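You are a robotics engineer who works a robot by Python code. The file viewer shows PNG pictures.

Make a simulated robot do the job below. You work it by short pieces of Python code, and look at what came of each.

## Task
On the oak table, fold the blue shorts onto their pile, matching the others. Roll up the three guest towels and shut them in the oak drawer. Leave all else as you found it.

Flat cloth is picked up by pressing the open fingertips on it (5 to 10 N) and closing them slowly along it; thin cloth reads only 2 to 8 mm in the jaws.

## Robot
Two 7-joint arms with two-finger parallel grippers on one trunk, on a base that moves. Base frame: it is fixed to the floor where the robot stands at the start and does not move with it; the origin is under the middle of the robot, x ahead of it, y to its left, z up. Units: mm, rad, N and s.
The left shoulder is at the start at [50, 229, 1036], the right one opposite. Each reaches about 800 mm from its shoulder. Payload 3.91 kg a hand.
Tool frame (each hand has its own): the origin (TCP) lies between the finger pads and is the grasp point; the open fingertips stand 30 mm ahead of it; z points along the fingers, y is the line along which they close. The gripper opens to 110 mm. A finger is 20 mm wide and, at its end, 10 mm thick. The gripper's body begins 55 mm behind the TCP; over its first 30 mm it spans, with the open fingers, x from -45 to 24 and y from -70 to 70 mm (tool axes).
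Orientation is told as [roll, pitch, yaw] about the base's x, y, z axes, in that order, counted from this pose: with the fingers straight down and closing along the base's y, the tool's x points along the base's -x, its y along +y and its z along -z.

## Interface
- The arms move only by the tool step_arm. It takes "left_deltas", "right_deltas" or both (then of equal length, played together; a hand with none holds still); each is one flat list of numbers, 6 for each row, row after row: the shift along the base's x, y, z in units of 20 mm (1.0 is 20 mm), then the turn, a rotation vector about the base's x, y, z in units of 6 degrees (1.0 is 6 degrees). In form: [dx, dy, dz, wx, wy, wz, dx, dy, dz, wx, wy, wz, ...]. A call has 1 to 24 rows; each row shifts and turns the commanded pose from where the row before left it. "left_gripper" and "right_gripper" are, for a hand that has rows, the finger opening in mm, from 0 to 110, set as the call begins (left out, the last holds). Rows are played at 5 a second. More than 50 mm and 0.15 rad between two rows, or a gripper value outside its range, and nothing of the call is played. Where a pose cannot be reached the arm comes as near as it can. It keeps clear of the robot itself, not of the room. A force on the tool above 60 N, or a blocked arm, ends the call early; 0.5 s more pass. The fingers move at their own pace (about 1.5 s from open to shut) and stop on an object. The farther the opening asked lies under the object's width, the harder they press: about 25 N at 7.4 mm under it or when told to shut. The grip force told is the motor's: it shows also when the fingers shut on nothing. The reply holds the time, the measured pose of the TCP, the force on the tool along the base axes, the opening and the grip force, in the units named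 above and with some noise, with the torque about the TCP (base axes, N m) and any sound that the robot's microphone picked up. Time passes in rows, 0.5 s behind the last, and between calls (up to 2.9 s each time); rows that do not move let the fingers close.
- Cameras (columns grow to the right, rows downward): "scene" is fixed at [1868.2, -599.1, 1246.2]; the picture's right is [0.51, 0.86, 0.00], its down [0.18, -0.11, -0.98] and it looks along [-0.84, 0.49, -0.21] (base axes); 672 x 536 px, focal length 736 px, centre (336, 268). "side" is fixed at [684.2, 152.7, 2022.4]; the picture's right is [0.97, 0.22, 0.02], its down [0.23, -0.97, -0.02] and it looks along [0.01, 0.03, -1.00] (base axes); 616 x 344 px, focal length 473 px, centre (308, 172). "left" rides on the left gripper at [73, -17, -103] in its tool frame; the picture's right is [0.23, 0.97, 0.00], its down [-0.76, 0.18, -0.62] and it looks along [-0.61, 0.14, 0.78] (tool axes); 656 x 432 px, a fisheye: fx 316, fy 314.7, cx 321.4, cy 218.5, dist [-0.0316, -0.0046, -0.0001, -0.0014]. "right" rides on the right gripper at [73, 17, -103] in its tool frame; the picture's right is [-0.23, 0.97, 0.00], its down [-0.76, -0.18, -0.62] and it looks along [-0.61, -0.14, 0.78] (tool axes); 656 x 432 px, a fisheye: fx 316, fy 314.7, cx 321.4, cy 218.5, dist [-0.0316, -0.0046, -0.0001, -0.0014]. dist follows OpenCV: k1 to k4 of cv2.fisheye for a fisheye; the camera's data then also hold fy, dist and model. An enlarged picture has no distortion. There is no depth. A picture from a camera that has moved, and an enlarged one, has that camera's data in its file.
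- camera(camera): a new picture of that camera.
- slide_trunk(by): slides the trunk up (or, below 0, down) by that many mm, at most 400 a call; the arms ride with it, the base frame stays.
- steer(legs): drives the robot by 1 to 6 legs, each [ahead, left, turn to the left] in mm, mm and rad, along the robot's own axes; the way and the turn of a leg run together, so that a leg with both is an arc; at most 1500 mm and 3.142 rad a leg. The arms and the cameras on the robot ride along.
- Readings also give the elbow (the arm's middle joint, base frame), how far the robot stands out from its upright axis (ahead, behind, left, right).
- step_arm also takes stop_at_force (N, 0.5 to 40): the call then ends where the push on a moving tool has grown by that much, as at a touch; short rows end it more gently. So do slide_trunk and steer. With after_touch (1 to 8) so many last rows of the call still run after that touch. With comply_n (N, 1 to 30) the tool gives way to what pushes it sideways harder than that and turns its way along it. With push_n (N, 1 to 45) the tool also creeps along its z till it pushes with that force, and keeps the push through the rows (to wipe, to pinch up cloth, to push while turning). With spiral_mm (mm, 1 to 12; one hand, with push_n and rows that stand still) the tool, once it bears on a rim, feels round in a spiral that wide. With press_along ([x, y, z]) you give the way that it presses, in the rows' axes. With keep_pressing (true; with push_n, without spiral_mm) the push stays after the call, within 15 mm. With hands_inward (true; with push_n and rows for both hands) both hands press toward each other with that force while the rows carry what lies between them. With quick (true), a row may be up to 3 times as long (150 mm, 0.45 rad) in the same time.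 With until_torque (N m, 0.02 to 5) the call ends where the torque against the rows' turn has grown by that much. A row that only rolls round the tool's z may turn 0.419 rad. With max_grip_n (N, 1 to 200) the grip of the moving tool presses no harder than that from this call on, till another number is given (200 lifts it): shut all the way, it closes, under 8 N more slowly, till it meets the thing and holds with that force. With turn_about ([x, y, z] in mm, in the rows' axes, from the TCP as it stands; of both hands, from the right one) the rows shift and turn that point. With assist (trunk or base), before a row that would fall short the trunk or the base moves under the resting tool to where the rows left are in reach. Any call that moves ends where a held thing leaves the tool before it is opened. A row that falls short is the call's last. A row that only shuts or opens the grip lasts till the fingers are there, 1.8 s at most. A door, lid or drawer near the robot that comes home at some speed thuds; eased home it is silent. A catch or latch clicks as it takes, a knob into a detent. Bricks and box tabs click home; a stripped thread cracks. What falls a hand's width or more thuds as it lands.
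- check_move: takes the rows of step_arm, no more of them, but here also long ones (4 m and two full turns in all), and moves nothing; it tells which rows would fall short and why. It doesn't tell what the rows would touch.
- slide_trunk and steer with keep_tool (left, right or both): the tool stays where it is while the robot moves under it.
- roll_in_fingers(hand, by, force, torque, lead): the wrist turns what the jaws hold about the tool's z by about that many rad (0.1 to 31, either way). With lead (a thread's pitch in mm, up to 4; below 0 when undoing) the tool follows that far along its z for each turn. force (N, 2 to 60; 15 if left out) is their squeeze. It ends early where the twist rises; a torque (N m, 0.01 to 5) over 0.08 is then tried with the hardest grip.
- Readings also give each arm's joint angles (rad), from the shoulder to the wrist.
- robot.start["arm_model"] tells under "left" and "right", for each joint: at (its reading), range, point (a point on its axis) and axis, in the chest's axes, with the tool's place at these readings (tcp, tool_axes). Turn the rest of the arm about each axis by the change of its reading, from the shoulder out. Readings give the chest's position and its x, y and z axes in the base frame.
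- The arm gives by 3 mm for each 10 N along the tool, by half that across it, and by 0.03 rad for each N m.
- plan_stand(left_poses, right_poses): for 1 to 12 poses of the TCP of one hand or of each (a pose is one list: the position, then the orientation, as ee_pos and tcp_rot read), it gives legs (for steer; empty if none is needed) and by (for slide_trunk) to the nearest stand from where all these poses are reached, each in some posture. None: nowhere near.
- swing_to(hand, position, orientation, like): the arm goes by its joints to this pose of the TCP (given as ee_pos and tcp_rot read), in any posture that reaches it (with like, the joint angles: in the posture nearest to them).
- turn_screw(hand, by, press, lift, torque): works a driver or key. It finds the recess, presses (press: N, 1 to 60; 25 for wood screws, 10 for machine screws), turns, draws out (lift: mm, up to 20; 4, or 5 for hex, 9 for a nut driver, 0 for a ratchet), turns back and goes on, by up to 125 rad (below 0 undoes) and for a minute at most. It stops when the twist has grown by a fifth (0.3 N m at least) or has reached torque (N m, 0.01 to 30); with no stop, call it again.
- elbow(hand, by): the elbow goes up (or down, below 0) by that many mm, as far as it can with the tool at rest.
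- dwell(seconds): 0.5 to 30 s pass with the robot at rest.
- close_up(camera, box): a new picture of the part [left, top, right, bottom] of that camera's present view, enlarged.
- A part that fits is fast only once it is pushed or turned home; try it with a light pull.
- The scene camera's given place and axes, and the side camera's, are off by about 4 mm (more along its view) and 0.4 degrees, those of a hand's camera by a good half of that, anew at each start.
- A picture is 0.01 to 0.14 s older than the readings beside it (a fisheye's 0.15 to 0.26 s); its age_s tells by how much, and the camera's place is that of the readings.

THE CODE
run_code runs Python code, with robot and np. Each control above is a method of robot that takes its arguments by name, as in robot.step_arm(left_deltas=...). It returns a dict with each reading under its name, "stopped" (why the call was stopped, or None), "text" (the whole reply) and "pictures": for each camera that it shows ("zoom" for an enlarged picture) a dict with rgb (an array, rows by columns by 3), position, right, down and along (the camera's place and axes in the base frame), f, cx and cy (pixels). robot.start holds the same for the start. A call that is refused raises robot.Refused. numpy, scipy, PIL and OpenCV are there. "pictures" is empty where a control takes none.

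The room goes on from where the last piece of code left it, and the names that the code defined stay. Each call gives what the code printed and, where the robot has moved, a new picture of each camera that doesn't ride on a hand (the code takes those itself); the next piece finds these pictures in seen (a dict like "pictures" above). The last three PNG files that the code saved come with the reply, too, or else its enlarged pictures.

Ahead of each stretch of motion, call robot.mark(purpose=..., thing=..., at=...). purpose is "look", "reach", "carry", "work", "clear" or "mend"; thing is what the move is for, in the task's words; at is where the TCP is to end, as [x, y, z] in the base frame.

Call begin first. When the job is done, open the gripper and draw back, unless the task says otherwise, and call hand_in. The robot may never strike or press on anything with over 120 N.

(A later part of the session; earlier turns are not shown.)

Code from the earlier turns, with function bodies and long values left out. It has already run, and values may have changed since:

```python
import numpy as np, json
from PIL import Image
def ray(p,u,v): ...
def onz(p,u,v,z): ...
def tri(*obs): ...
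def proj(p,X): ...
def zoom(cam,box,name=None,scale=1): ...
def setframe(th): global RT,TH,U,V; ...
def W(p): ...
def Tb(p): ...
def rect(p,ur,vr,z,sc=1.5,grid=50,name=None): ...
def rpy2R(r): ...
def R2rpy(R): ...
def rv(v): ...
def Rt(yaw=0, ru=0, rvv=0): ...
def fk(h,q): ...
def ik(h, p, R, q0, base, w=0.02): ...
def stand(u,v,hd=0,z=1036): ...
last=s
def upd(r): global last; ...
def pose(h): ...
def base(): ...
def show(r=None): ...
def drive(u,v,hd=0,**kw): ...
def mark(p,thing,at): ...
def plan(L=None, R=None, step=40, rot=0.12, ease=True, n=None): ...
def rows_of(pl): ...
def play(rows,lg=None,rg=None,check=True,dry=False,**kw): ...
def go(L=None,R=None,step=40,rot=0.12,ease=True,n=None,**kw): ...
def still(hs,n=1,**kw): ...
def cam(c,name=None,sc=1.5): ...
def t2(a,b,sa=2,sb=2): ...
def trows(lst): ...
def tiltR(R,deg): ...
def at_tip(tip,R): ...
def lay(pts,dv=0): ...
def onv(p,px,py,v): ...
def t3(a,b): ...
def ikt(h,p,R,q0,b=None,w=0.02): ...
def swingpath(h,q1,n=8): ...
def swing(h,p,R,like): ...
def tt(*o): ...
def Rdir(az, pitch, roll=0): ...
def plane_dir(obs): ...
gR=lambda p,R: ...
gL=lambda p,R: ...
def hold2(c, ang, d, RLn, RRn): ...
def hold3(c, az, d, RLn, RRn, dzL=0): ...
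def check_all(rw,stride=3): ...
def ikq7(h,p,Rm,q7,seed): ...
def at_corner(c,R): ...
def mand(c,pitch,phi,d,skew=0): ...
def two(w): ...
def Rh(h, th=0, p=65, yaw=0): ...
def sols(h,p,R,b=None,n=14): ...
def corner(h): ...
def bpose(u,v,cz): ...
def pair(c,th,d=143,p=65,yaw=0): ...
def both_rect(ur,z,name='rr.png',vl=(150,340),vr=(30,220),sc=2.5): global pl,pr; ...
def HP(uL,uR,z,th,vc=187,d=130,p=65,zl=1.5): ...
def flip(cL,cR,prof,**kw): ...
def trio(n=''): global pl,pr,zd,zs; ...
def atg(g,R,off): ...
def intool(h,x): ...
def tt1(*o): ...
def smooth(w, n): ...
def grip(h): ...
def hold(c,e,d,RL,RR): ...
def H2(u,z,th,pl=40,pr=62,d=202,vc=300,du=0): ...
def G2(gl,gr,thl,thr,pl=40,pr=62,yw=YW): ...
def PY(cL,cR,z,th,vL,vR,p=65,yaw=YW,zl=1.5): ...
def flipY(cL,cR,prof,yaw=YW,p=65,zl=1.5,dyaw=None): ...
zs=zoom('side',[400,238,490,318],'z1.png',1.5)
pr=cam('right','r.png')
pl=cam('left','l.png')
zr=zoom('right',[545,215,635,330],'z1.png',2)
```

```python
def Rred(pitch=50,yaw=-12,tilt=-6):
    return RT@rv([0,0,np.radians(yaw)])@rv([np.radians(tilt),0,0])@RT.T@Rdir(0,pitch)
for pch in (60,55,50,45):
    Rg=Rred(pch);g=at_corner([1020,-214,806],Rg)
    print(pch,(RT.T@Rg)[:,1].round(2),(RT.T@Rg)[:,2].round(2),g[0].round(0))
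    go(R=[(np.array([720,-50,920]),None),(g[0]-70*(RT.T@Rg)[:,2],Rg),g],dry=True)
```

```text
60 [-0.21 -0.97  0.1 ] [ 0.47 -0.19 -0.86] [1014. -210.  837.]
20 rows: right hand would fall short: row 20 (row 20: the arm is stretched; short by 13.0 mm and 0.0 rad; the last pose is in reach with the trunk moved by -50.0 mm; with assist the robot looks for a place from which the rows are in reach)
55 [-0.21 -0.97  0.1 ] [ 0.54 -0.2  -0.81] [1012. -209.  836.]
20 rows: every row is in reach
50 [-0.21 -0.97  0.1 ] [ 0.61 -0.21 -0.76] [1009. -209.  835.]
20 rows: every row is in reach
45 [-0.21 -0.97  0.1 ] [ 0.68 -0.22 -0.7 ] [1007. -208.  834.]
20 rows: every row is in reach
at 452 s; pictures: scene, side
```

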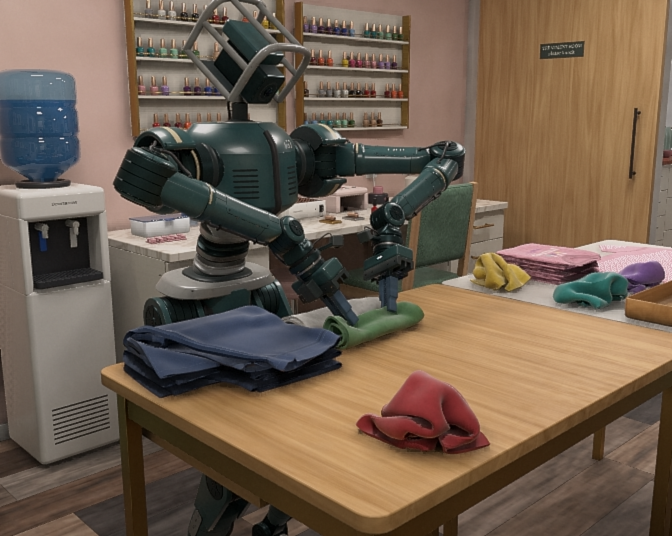

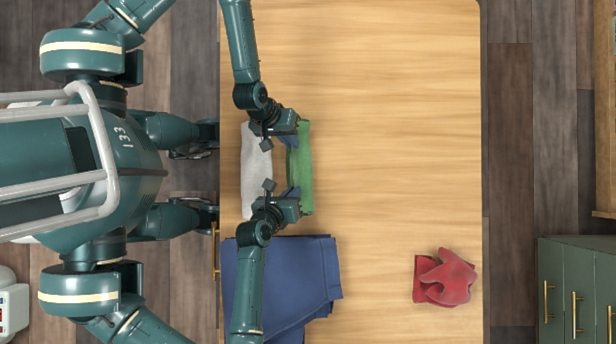

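```python
cL1=corner('left');cR1=corner('right')
w=flipY(cL1,cR1,[(6,833,-26),(13,842,-23),(15,856,-19),(12,874,-14)],yaw=0)
mark('clear','green towel',w[-1][1][0])
go(**two(w),step=14,rot=0.12,ease=False,lg=48,rg=48)
Rg=Rred(52);g=at_corner([1020,-214,806],Rg);pre=(g[0]-62*(RT.T@Rg)[:,2]+[0,0,8],Rg)
RLw=Rh('left',-10,40)
mark('reach','red towel',pre[0])
pL,_=pose('left');pR,_=pose('right')
go(L=[(pL+[-10,40,45],Rh('left',-12,58)),(np.array([620,230,1000]),RLw)],R=[(pR+[70,-45,40],None),pre],step=36,rot=0.13,rg=40);show()
pr=cam('right','r.png')
ps=cam('side');rect(ps,(500,1200),(-400,230),812,1.4,50,'s.png')
z=zoom('scene',[290,285,440,405],'z.png',1.4)
```

```text
L [619.8 230.2 999.4] z [ 0.12 -0.76 -0.63] y [-0.98 -0.01 -0.17] F [ 0.2 -0.   0. ] w 47.4 g 0.0 q [ 1.83  1.52 -1.84  2.21 -0.88  0.94 -1.2 ]
R [ 973.6 -195.5  891.7] z [ 0.58 -0.21 -0.78] y [-0.21 -0.97  0.11] F [ 1.1  0.3 -0.8] w 40.2 g 0.1 q [ 1.69  0.31 -2.15  1.02 -1.87  0.88  1.14]
base [271.5  14.4] 0.2 chest z 1121.7 t 457.4 stopped None
  >> left joints allow a turn about the tool's z of: [1.745, -4.189] | right joints allow a turn about the tool's z of: [1.92, -4.189] | stops so far: 1
at 457 s; pictures: scene, side, r.png, s.png, z.png
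```

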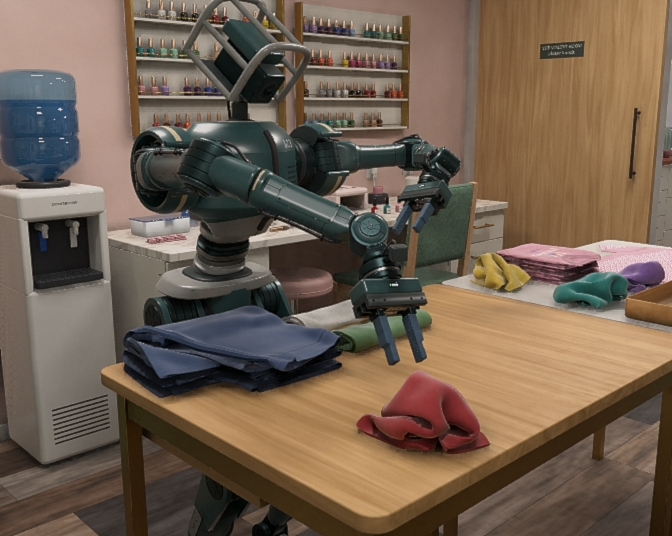

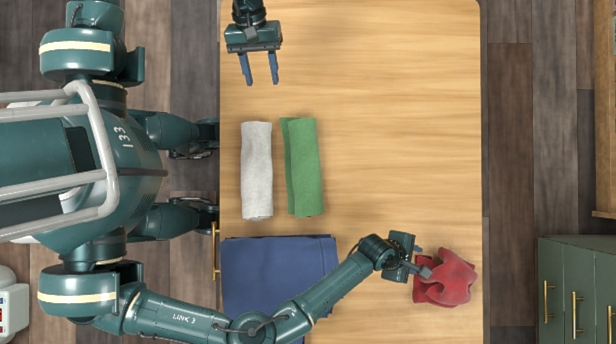

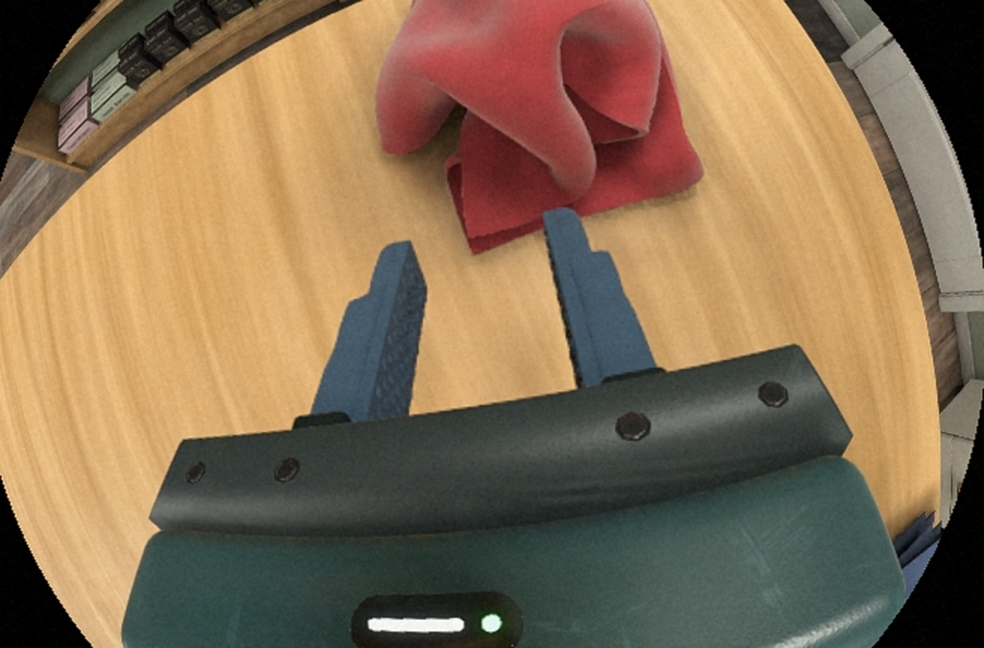

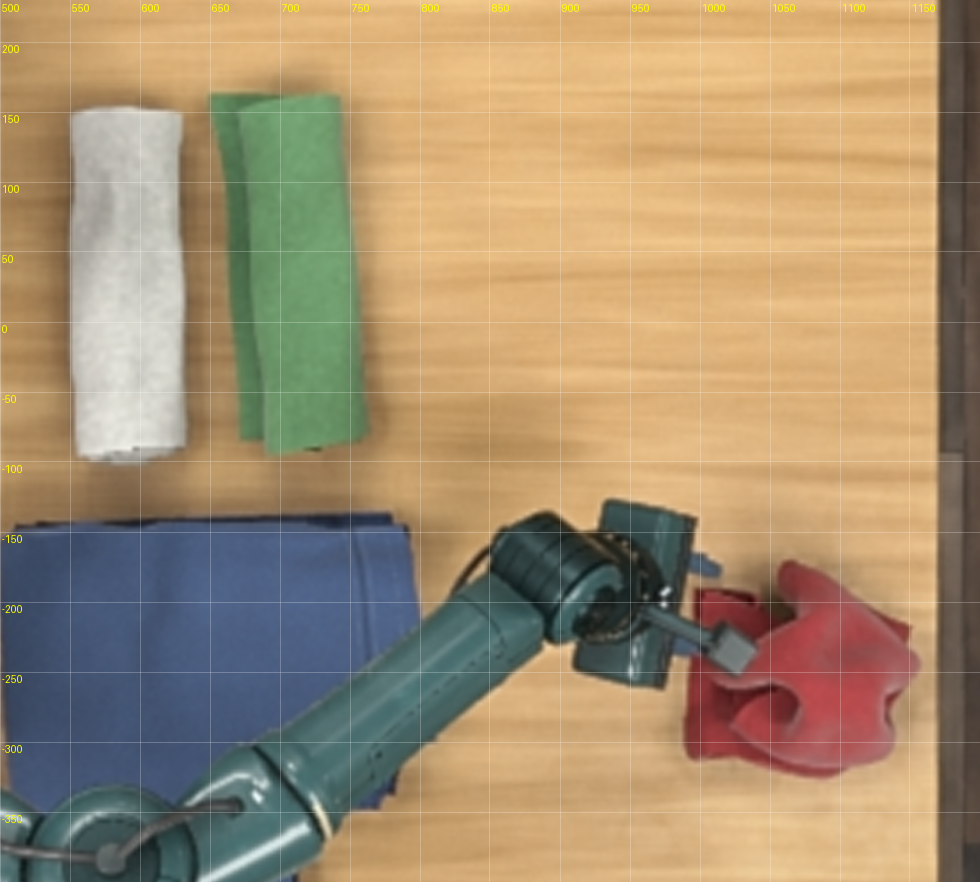

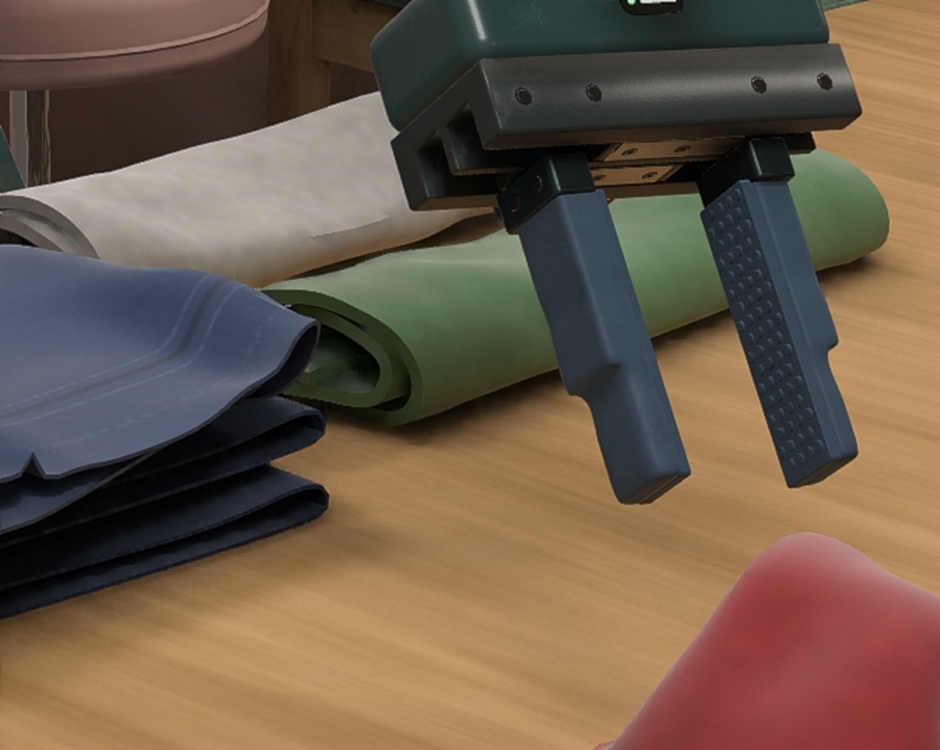

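```python
zr2=zoom('right',[270,50,430,200],'z1.png',1.6)
print(zr2['rgb'].shape)
rect(zr2,(980,1080),(-280,-170),808,8,10,'s.png')
```

```text
(656, 656, 3)
at 457 s; pictures: z1.png, s.png
```

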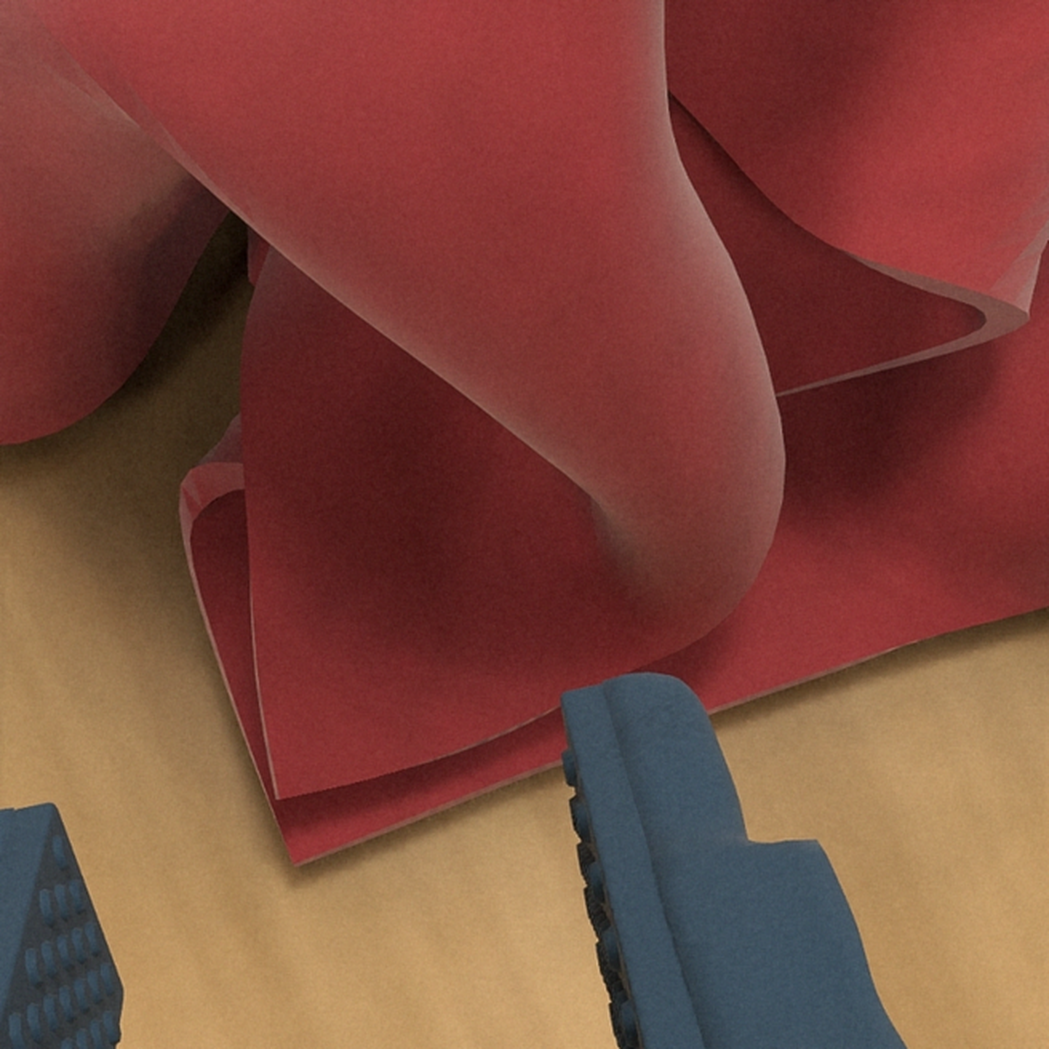

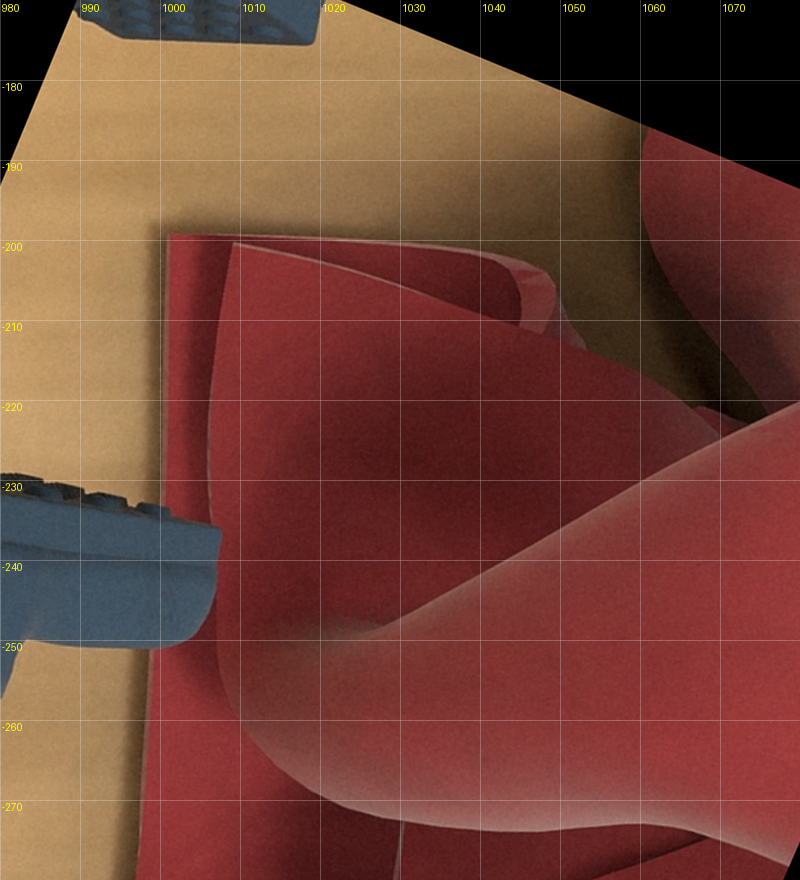

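```python
print('lower corner top',tt1((zr2,1.6,299,862),(zr,2,157,446)))
print('upper corner top',tt1((zr2,1.6,277,798),(zr,2,215,452)))
print('lower fold top',tt1((zr2,1.6,190,470),(zr,2,292,410)))
# edge of upper flap: for points in the new view find the height at which they project on the edge in the old view
for px in [(262,720),(253,640),(247,560),(244,470),(243,390)]:
    best=None
    for zz in np.arange(800,850,0.5):
        X=onz(zr2,px[0]/1.6,px[1]/1.6,zz);q=proj(zr,X)[0]*2
        e=abs(q[1]-(452+(q[0]-215)*(467-452)/(398-215)))
        if best is None or e<best[0]: best=(e,Tb(X).round(1),q.round(0))
    print(px,best)
# near edge of the upper flap
for px in [(400,770),(500,732),(560,708)]:
    for zz in (803,806,809,812):
        X=onz(zr2,px[0]/1.6,px[1]/1.6,zz);print(px,zz,Tb(X).round(0),(proj(zr,X)[0]*2).round(0))
```

```text
lower corner top (array([1003.19, -197.55,  803.68]), [2.8, 2.8])
upper corner top (array([1009.66, -198.4 ,  811.25]), [2.3, 2.3])
lower fold top (array([1051.11, -203.4 ,  806.8 ]), [2.7, 2.7])
(262, 720) (np.float64(0.045739561127277284), array([1020.3, -202.5,  800.5]), array([179., 449.]))
(253, 640) (np.float64(0.07190102206357096), array([1028.7, -205. ,  804.5]), array([221., 453.]))
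(247, 560) (np.float64(0.10246924848553363), array([1037.1, -207.9,  807. ]), array([255., 455.]))
(244, 470) (np.float64(0.06992618284658647), array([1046.8, -211.6,  808. ]), array([283., 458.]))
(243, 390) (np.float64(0.0960705380346667), array([1055.6, -215.1,  808. ]), array([303., 459.]))
(400, 770) 803 [1008. -216.  803.] [160. 519.]
(400, 770) 806 [1007. -215.  806.] [175. 523.]
(400, 770) 809 [1006. -215.  809.] [190. 527.]
(400, 770) 812 [1006. -215.  812.] [205. 532.]
(500, 732) 803 [1007. -228.  803.] [158. 568.]
(500, 732) 806 [1007. -228.  806.] [173. 572.]
(500, 732) 809 [1006. -228.  809.] [188. 576.]
(500, 732) 812 [1006. -227.  812.] [203. 580.]
(560, 708) 803 [1007. -236.  803.] [158. 597.]
(560, 708) 806 [1006. -236.  806.] [172. 601.]
(560, 708) 809 [1006. -235.  809.] [187. 604.]
(560, 708) 812 [1005. -235.  812.] [202. 608.]
at 457 s; pictures: none, as the robot has not moved
```

```python
Rg=Rred(52);g=at_corner([1024,-216,807.5],Rg)
mark('reach','red towel',g[0])
go(R=[(g[0]+[-8,2,16],Rg),g],step=14,stop_at_force=3);show()
print(corner('right'))
zr3=zoom('right',[230,60,430,260],'z1.png',1.5)
z=zoom('scene',[345,340,505,470],'z.png',1.4)
```

```text
L [619.8 230.3 999.4] z [ 0.12 -0.76 -0.63] y [-0.98 -0.01 -0.17] F [0.2 0.1 0.3] w 47.4 g 0.1 q [ 1.83  1.52 -1.84  2.21 -0.88  0.94 -1.2 ]
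R [1014.2 -211.   837.6] z [ 0.59 -0.21 -0.78] y [-0.21 -0.97  0.1 ] F [-0.1  0.2  0.4] w 40.2 g 0.0 q [ 1.46  0.15 -2.08  0.51 -1.75  0.76  0.83]
base [271.6  14.5] 0.2 chest z 1121.7 t 460.7 stopped None
  >> right joints allow a turn about the tool's z of: [2.094, -3.84] | stops so far: 1
[1024.03 -216.12  808.  ]
at 461 s; pictures: scene, side, z1.png, z.png
```

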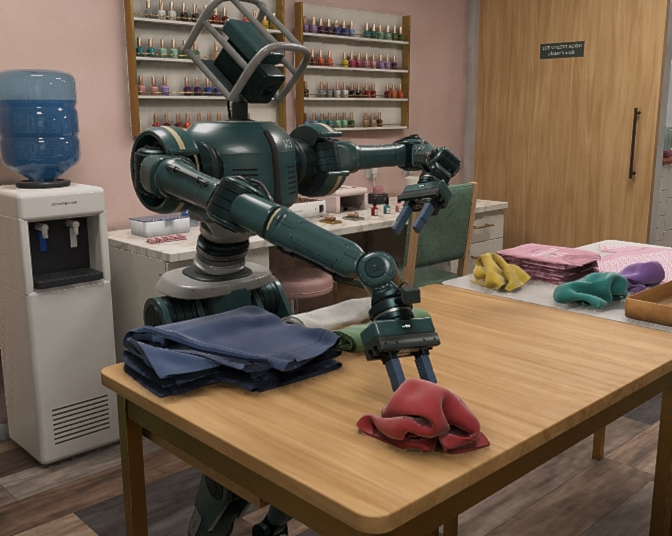

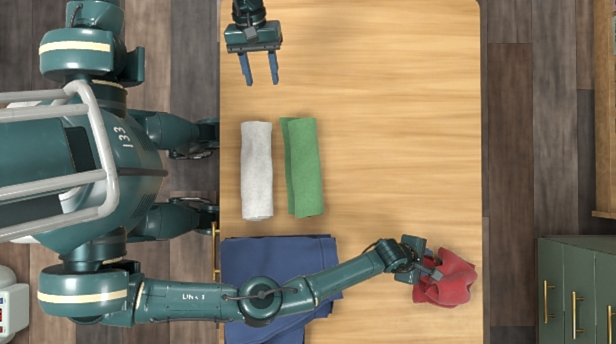

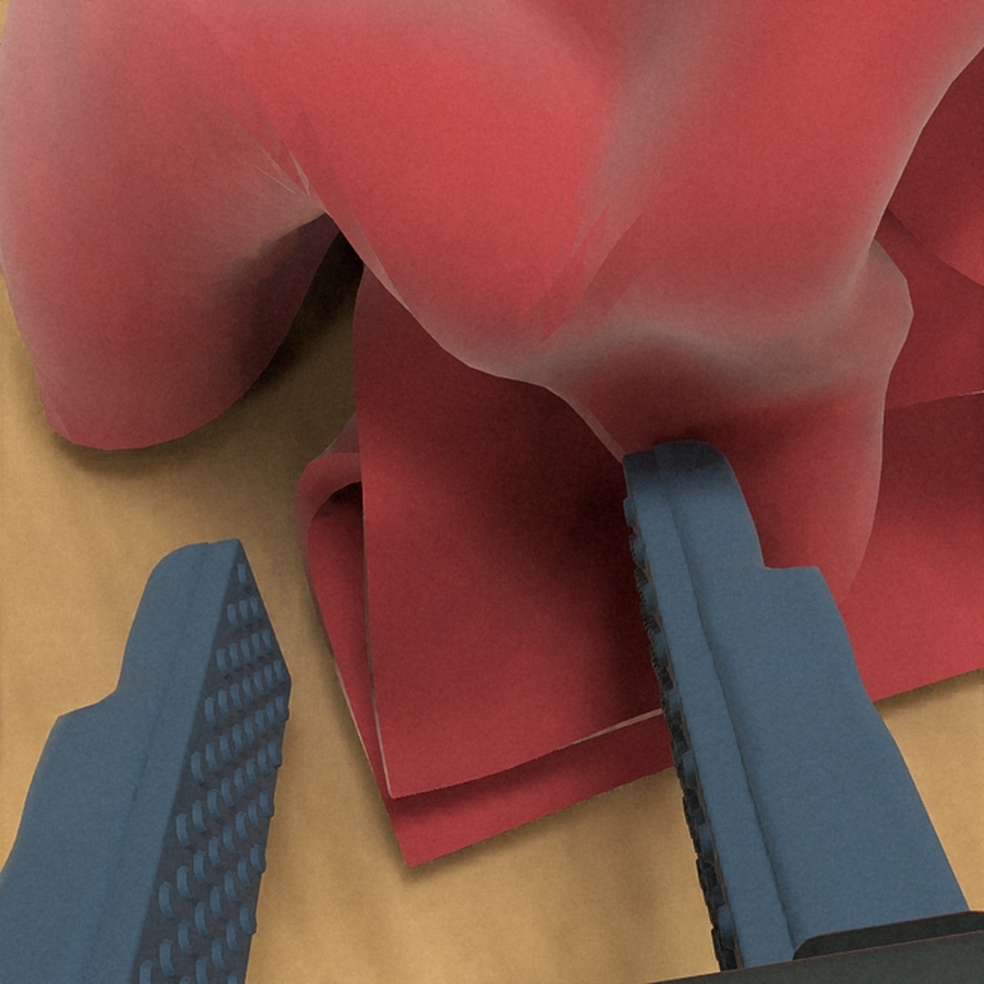

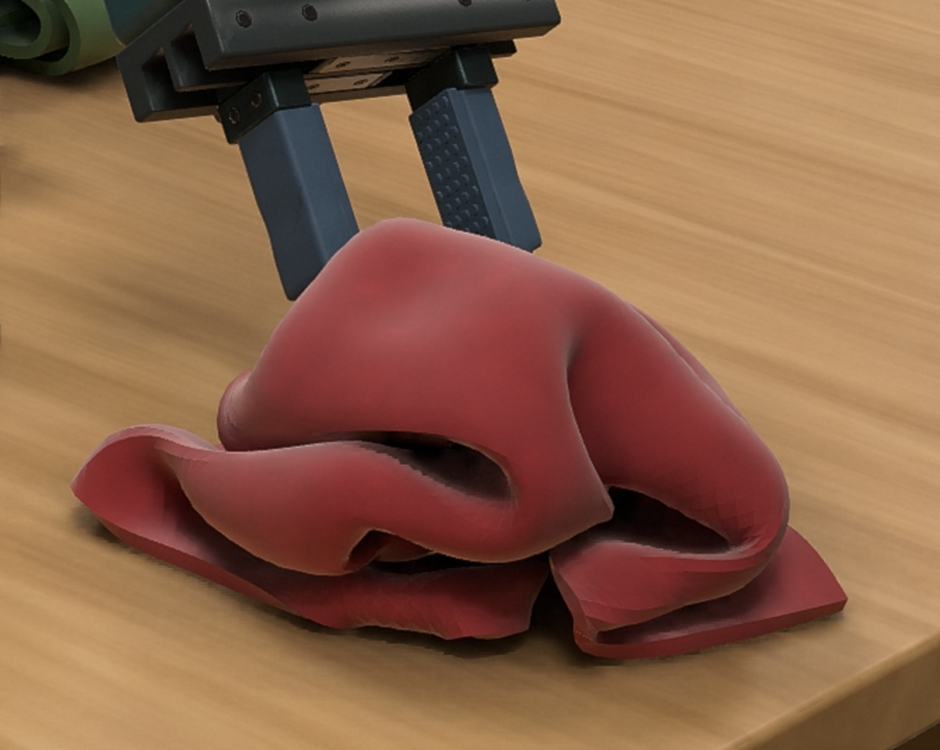

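```python
play(dict(right=trows([[-0.3,-1.5,-0.8],[-0.3,-1.5,-0.7],[0,0,0],[0,0,0]])),rg=0,check=False);show()
zr3=zoom('right',[230,100,430,300],'z1.png',1.5)
```

```text
L [619.7 230.2 999.5] z [ 0.12 -0.76 -0.63] y [-0.98 -0.01 -0.17] F [0.4 0.4 0.2] w 47.4 g 0.1 q [ 1.83  1.52 -1.84  2.21 -0.88  0.94 -1.2 ]
R [1013.3 -214.7  836.2] z [ 0.59 -0.21 -0.78] y [-0.22 -0.97  0.1 ] F [ 0.1 -0.   0.8] w 4.6 g 25.0 q [ 1.46  0.15 -2.08  0.52 -1.75  0.76  0.84]
base [271.5  14.4] 0.2 chest z 1121.7 t 461.6 stopped None
  >> right joints allow a turn about the tool's z of: [2.094, -3.84] | stops so far: 1
at 462 s; pictures: scene, side, z1.png
```

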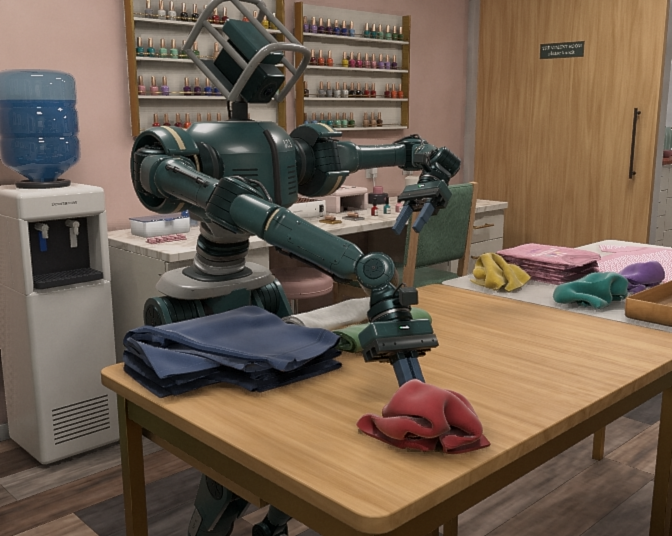

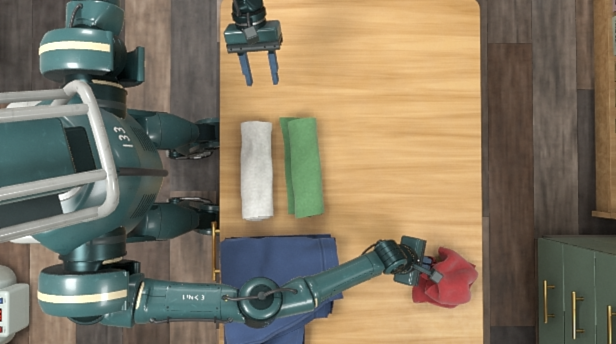

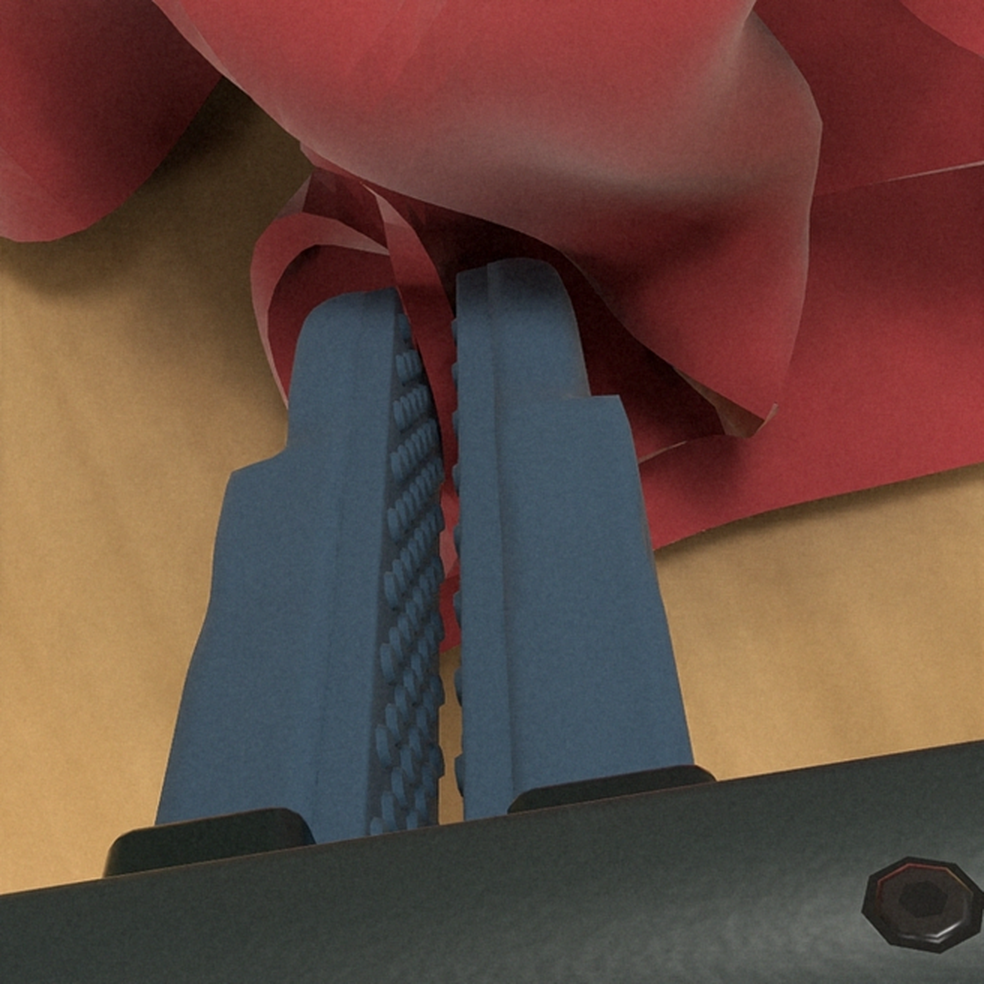

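```python
pR,RR_=pose('right')
w=[(pR+[-4,4,40],RR_),(np.array([965,-150,1020]),Rdir(15,35))]
mark('carry','red towel',w[-1][0])
play(smooth(dict(R=w),14));show()
z=zoom('scene',[300,200,540,470],'z.png',1.5)
cam('right','r.png')
```

```text
L [619.7 229.9 999.6] z [ 0.12 -0.76 -0.63] y [-0.98 -0.01 -0.17] F [0.3 0.4 0.1] w 47.4 g 0.0 q [ 1.83  1.52 -1.84  2.21 -0.88  0.94 -1.2 ]
R [ 965.2 -149.8 1020.1] z [ 0.79  0.21 -0.58] y [ 0.26 -0.97  0.  ] F [ 0.  -0.7  0.2] w 2.8 g 24.9 q [ 1.88  0.56 -2.05  1.38 -2.    0.55  0.94]
base [271.6  14.5] 0.2 chest z 1121.0 t 464.7 stopped None
  >> right joints allow a turn about the tool's z of: [2.269, -4.189] | stops so far: 1
at 465 s; pictures: scene, side, z.png, r.png
```

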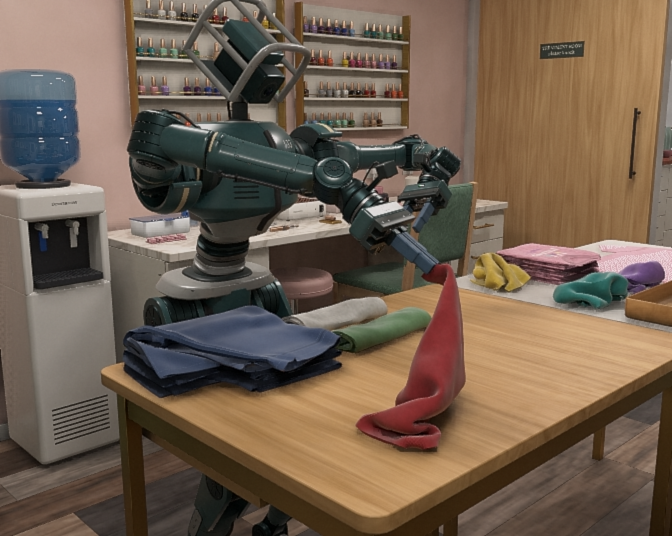

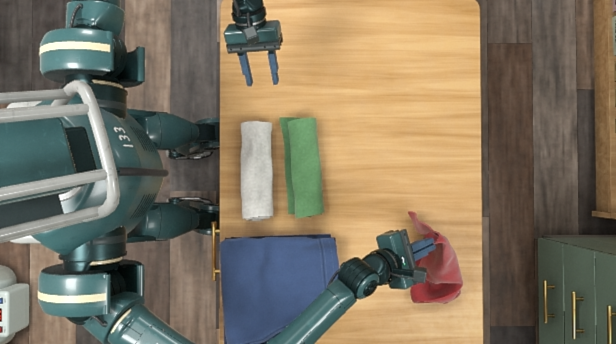

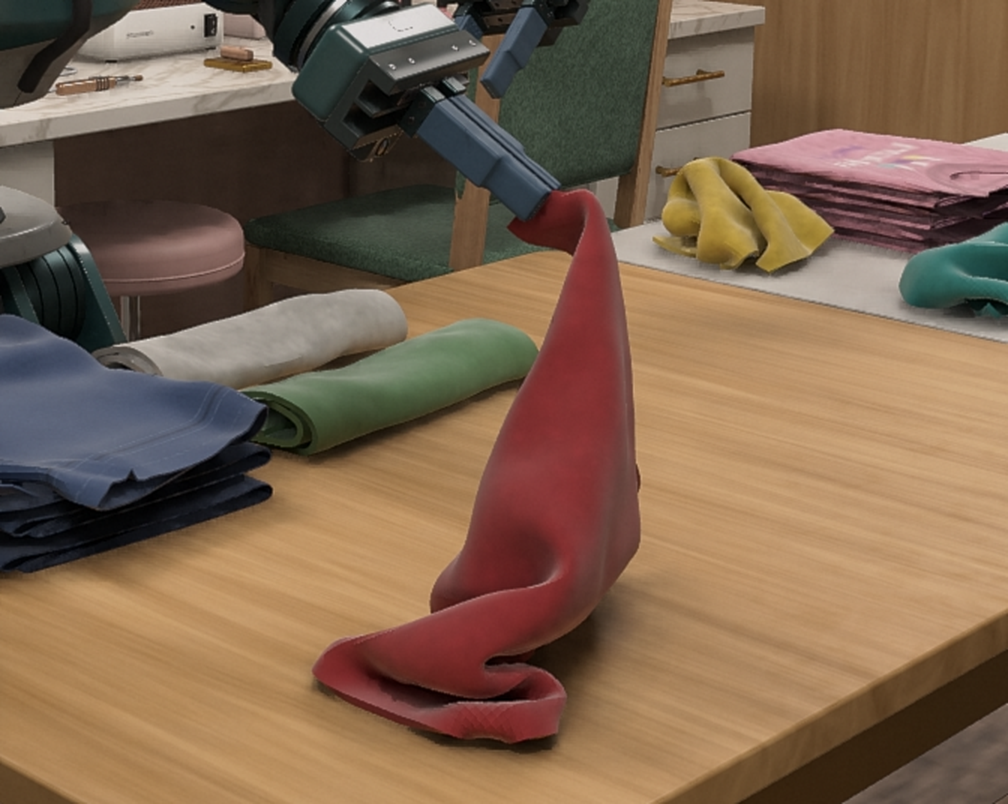

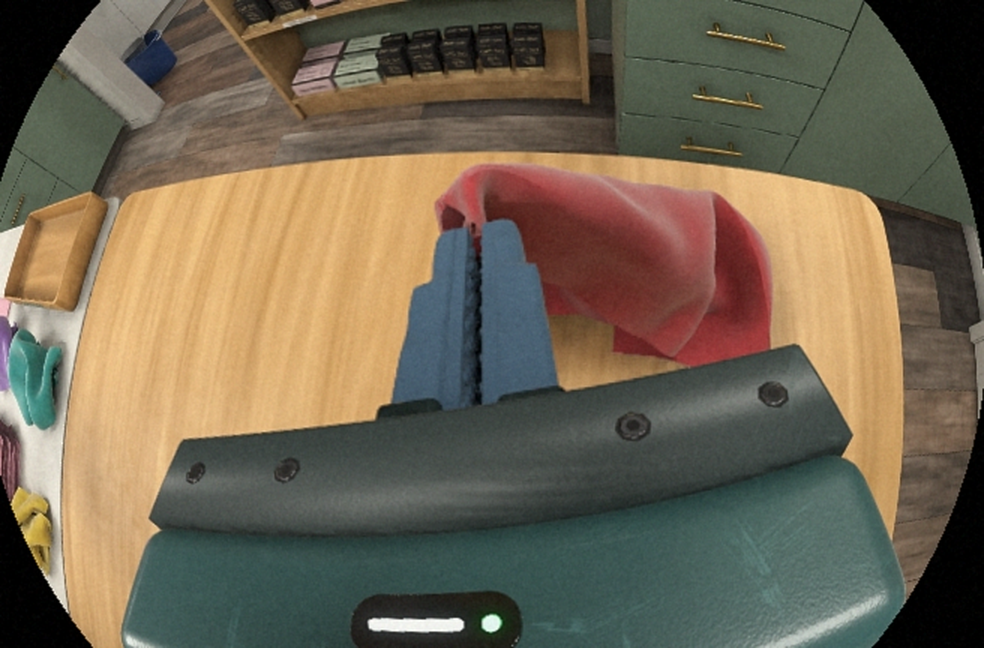

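```python
za=zoom('scene',[405,245,465,295],'z1.png',1.3)
zb=zoom('right',[270,90,380,200],'z2.png',1.4)
zc=zoom('side',[395,200,475,310],'z3.png',1.5)
```

```text
at 466 s; pictures: z1.png, z2.png, z3.png
```

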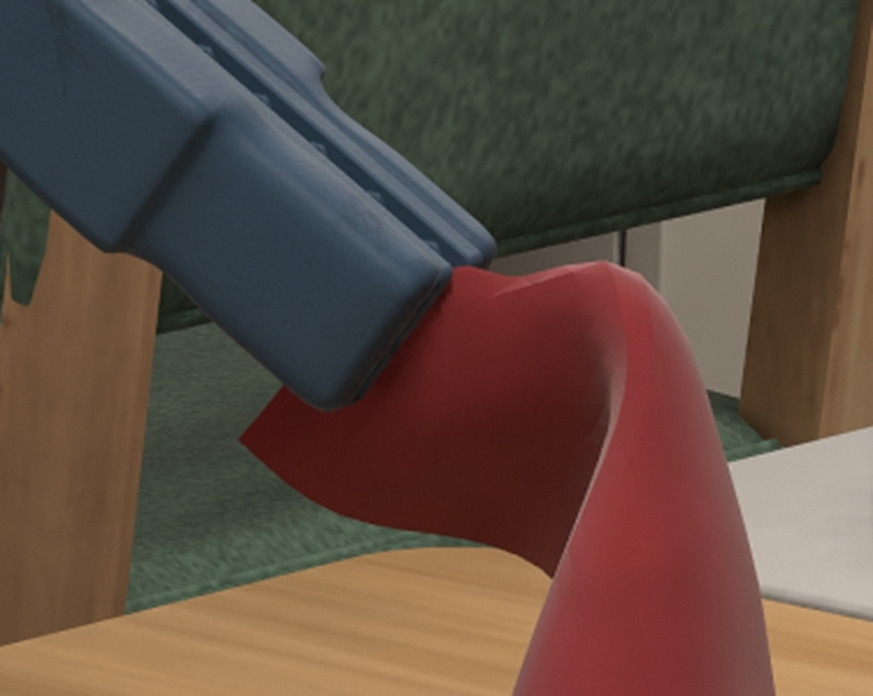

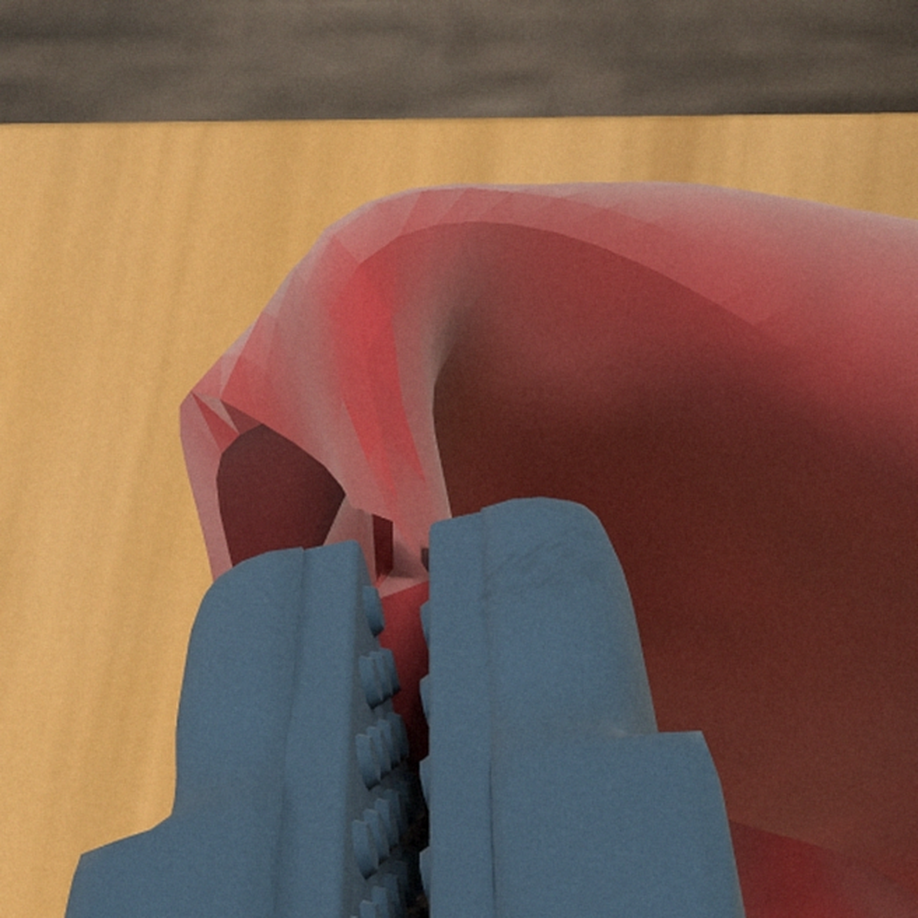

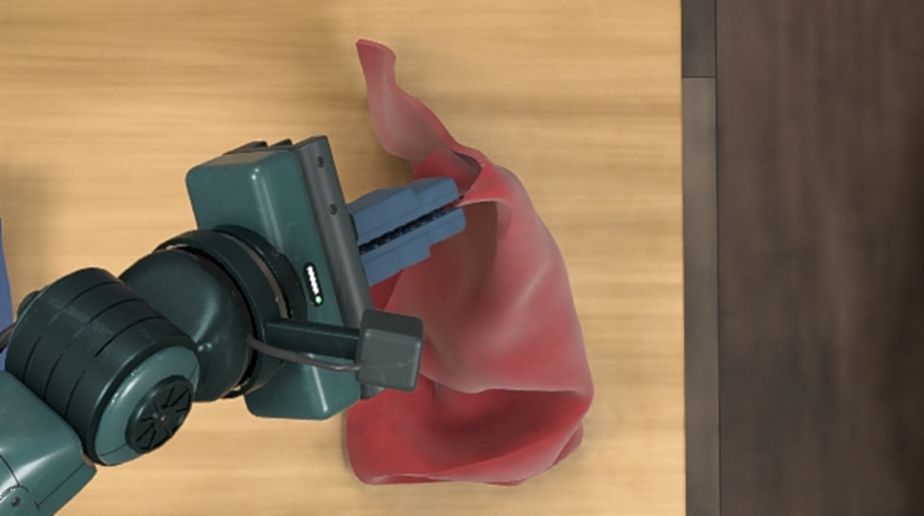

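```python
pl=cam('left','l.png');q=proj(pl,W([[985,-100,900]]))[0];print(q)
zl=zoom('left',[int(q[0]-75),int(max(0,q[1]-75)),int(q[0]+75),int(max(0,q[1]-75)+150)],'z1.png',1.5)
```

```text
[122.23 -10.32]
at 466 s; pictures: l.png, z1.png
```

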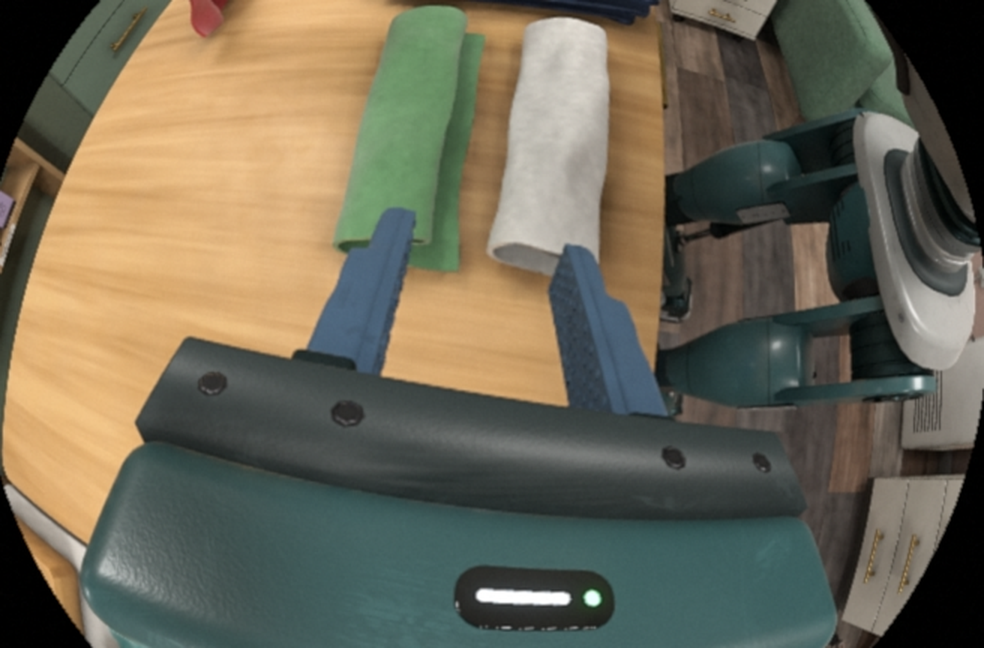

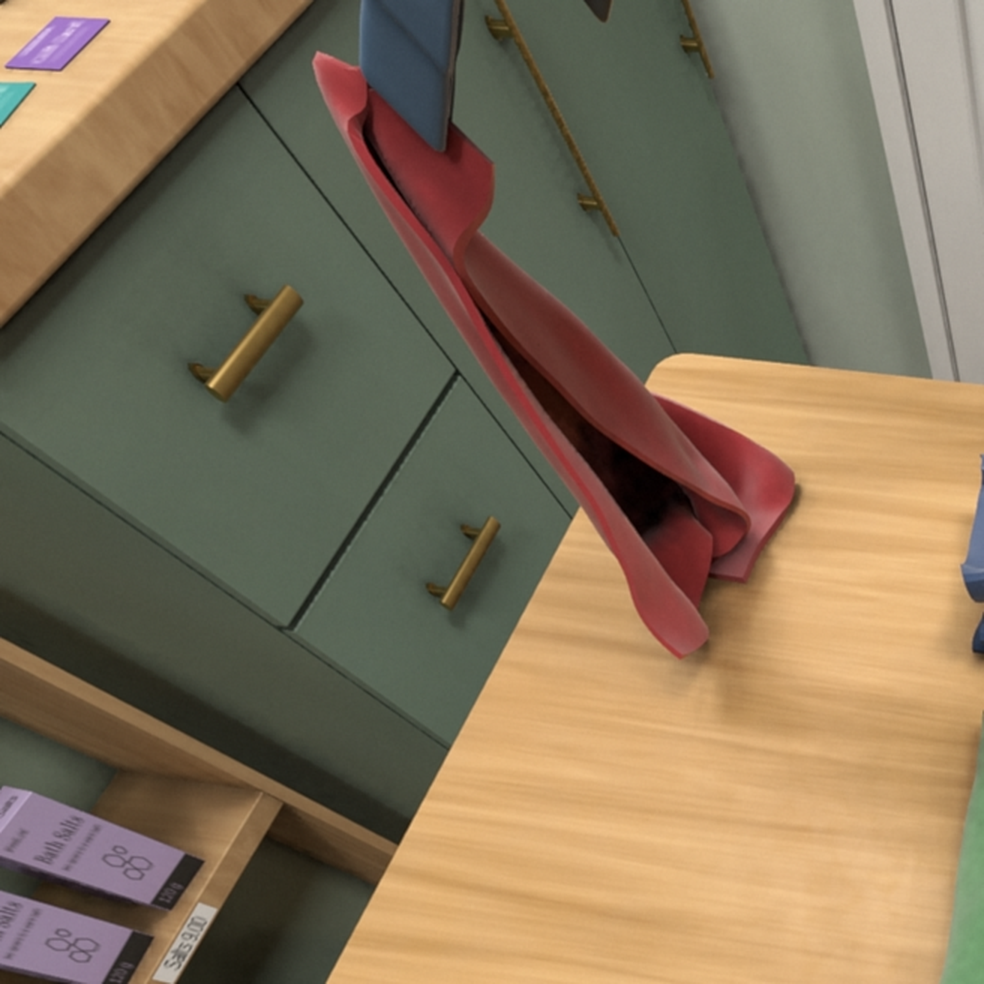

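```python
print('C',tt((zl,1.5,683,657),(zc,1.5,360,41)))
print('B corner',tt((zl,1.5,494,165),(za,1.3,240,438)))
print('grip',corner('right'), pose('right')[0])
X,_=tt1((zl,1.5,494,165),(za,1.3,240,438));p,Rm=pose('right');print('B in tool',(RT.T@Rm).T@(X-p))
print([l for l in last['text'].split('\n') if l.startswith('chest') or 'elbow' in l])
```

```text
C (array([984., -77., 827.]), [8.2, 8.2])
B corner (array([ 954., -140.,  988.]), [6.0, 6.0])
grip [ 983.32 -144.89  994.66] [ 965.18 -149.76 1020.1 ]
B in tool [-31.05 -12.77  12.12]
['left_elbow: [219.2, 616.0, 1125.0]', 'right_elbow: [649.0, -225.8, 1194.8]', 'chest position: [259.2, 72.8, 1121.0]', 'chest axes: [[0.9736, 0.2282, 0.0], [-0.2282, 0.9736, 0.0001], [0.0, -0.0001, 1.0]]']
at 466 s; pictures: none, as the robot has not moved
```

```python
pR,RR_=pose('right')
w=[(np.array([870,-80,1075]),Rdir(25,35))]
mark('carry','red towel',w[-1][0]+[-40,274,0])
play(smooth(dict(R=w),10));show()
z=zoom('scene',[300,170,540,440],'z.png',1.5)
```

```text
L [619.9 230.  999.6] z [ 0.12 -0.76 -0.63] y [-0.98 -0.01 -0.17] F [0.1 0.4 0.1] w 47.4 g 0.0 q [ 1.83  1.52 -1.84  2.21 -0.88  0.95 -1.19]
R [ 870.2  -79.3 1075. ] z [ 0.74  0.35 -0.57] y [ 0.42 -0.91  0.  ] F [-0.1 -1.1 -0.2] w 2.8 g 24.9 q [ 2.05  0.63 -2.    1.75 -2.    0.66  1.03]
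base [271.6  14.5] 0.2 chest z 1120.2 t 468.1 stopped None
  >> right joints allow a turn about the tool's z of: [2.967, -4.363] | stops so far: 1
at 468 s; pictures: scene, side, z.png
```

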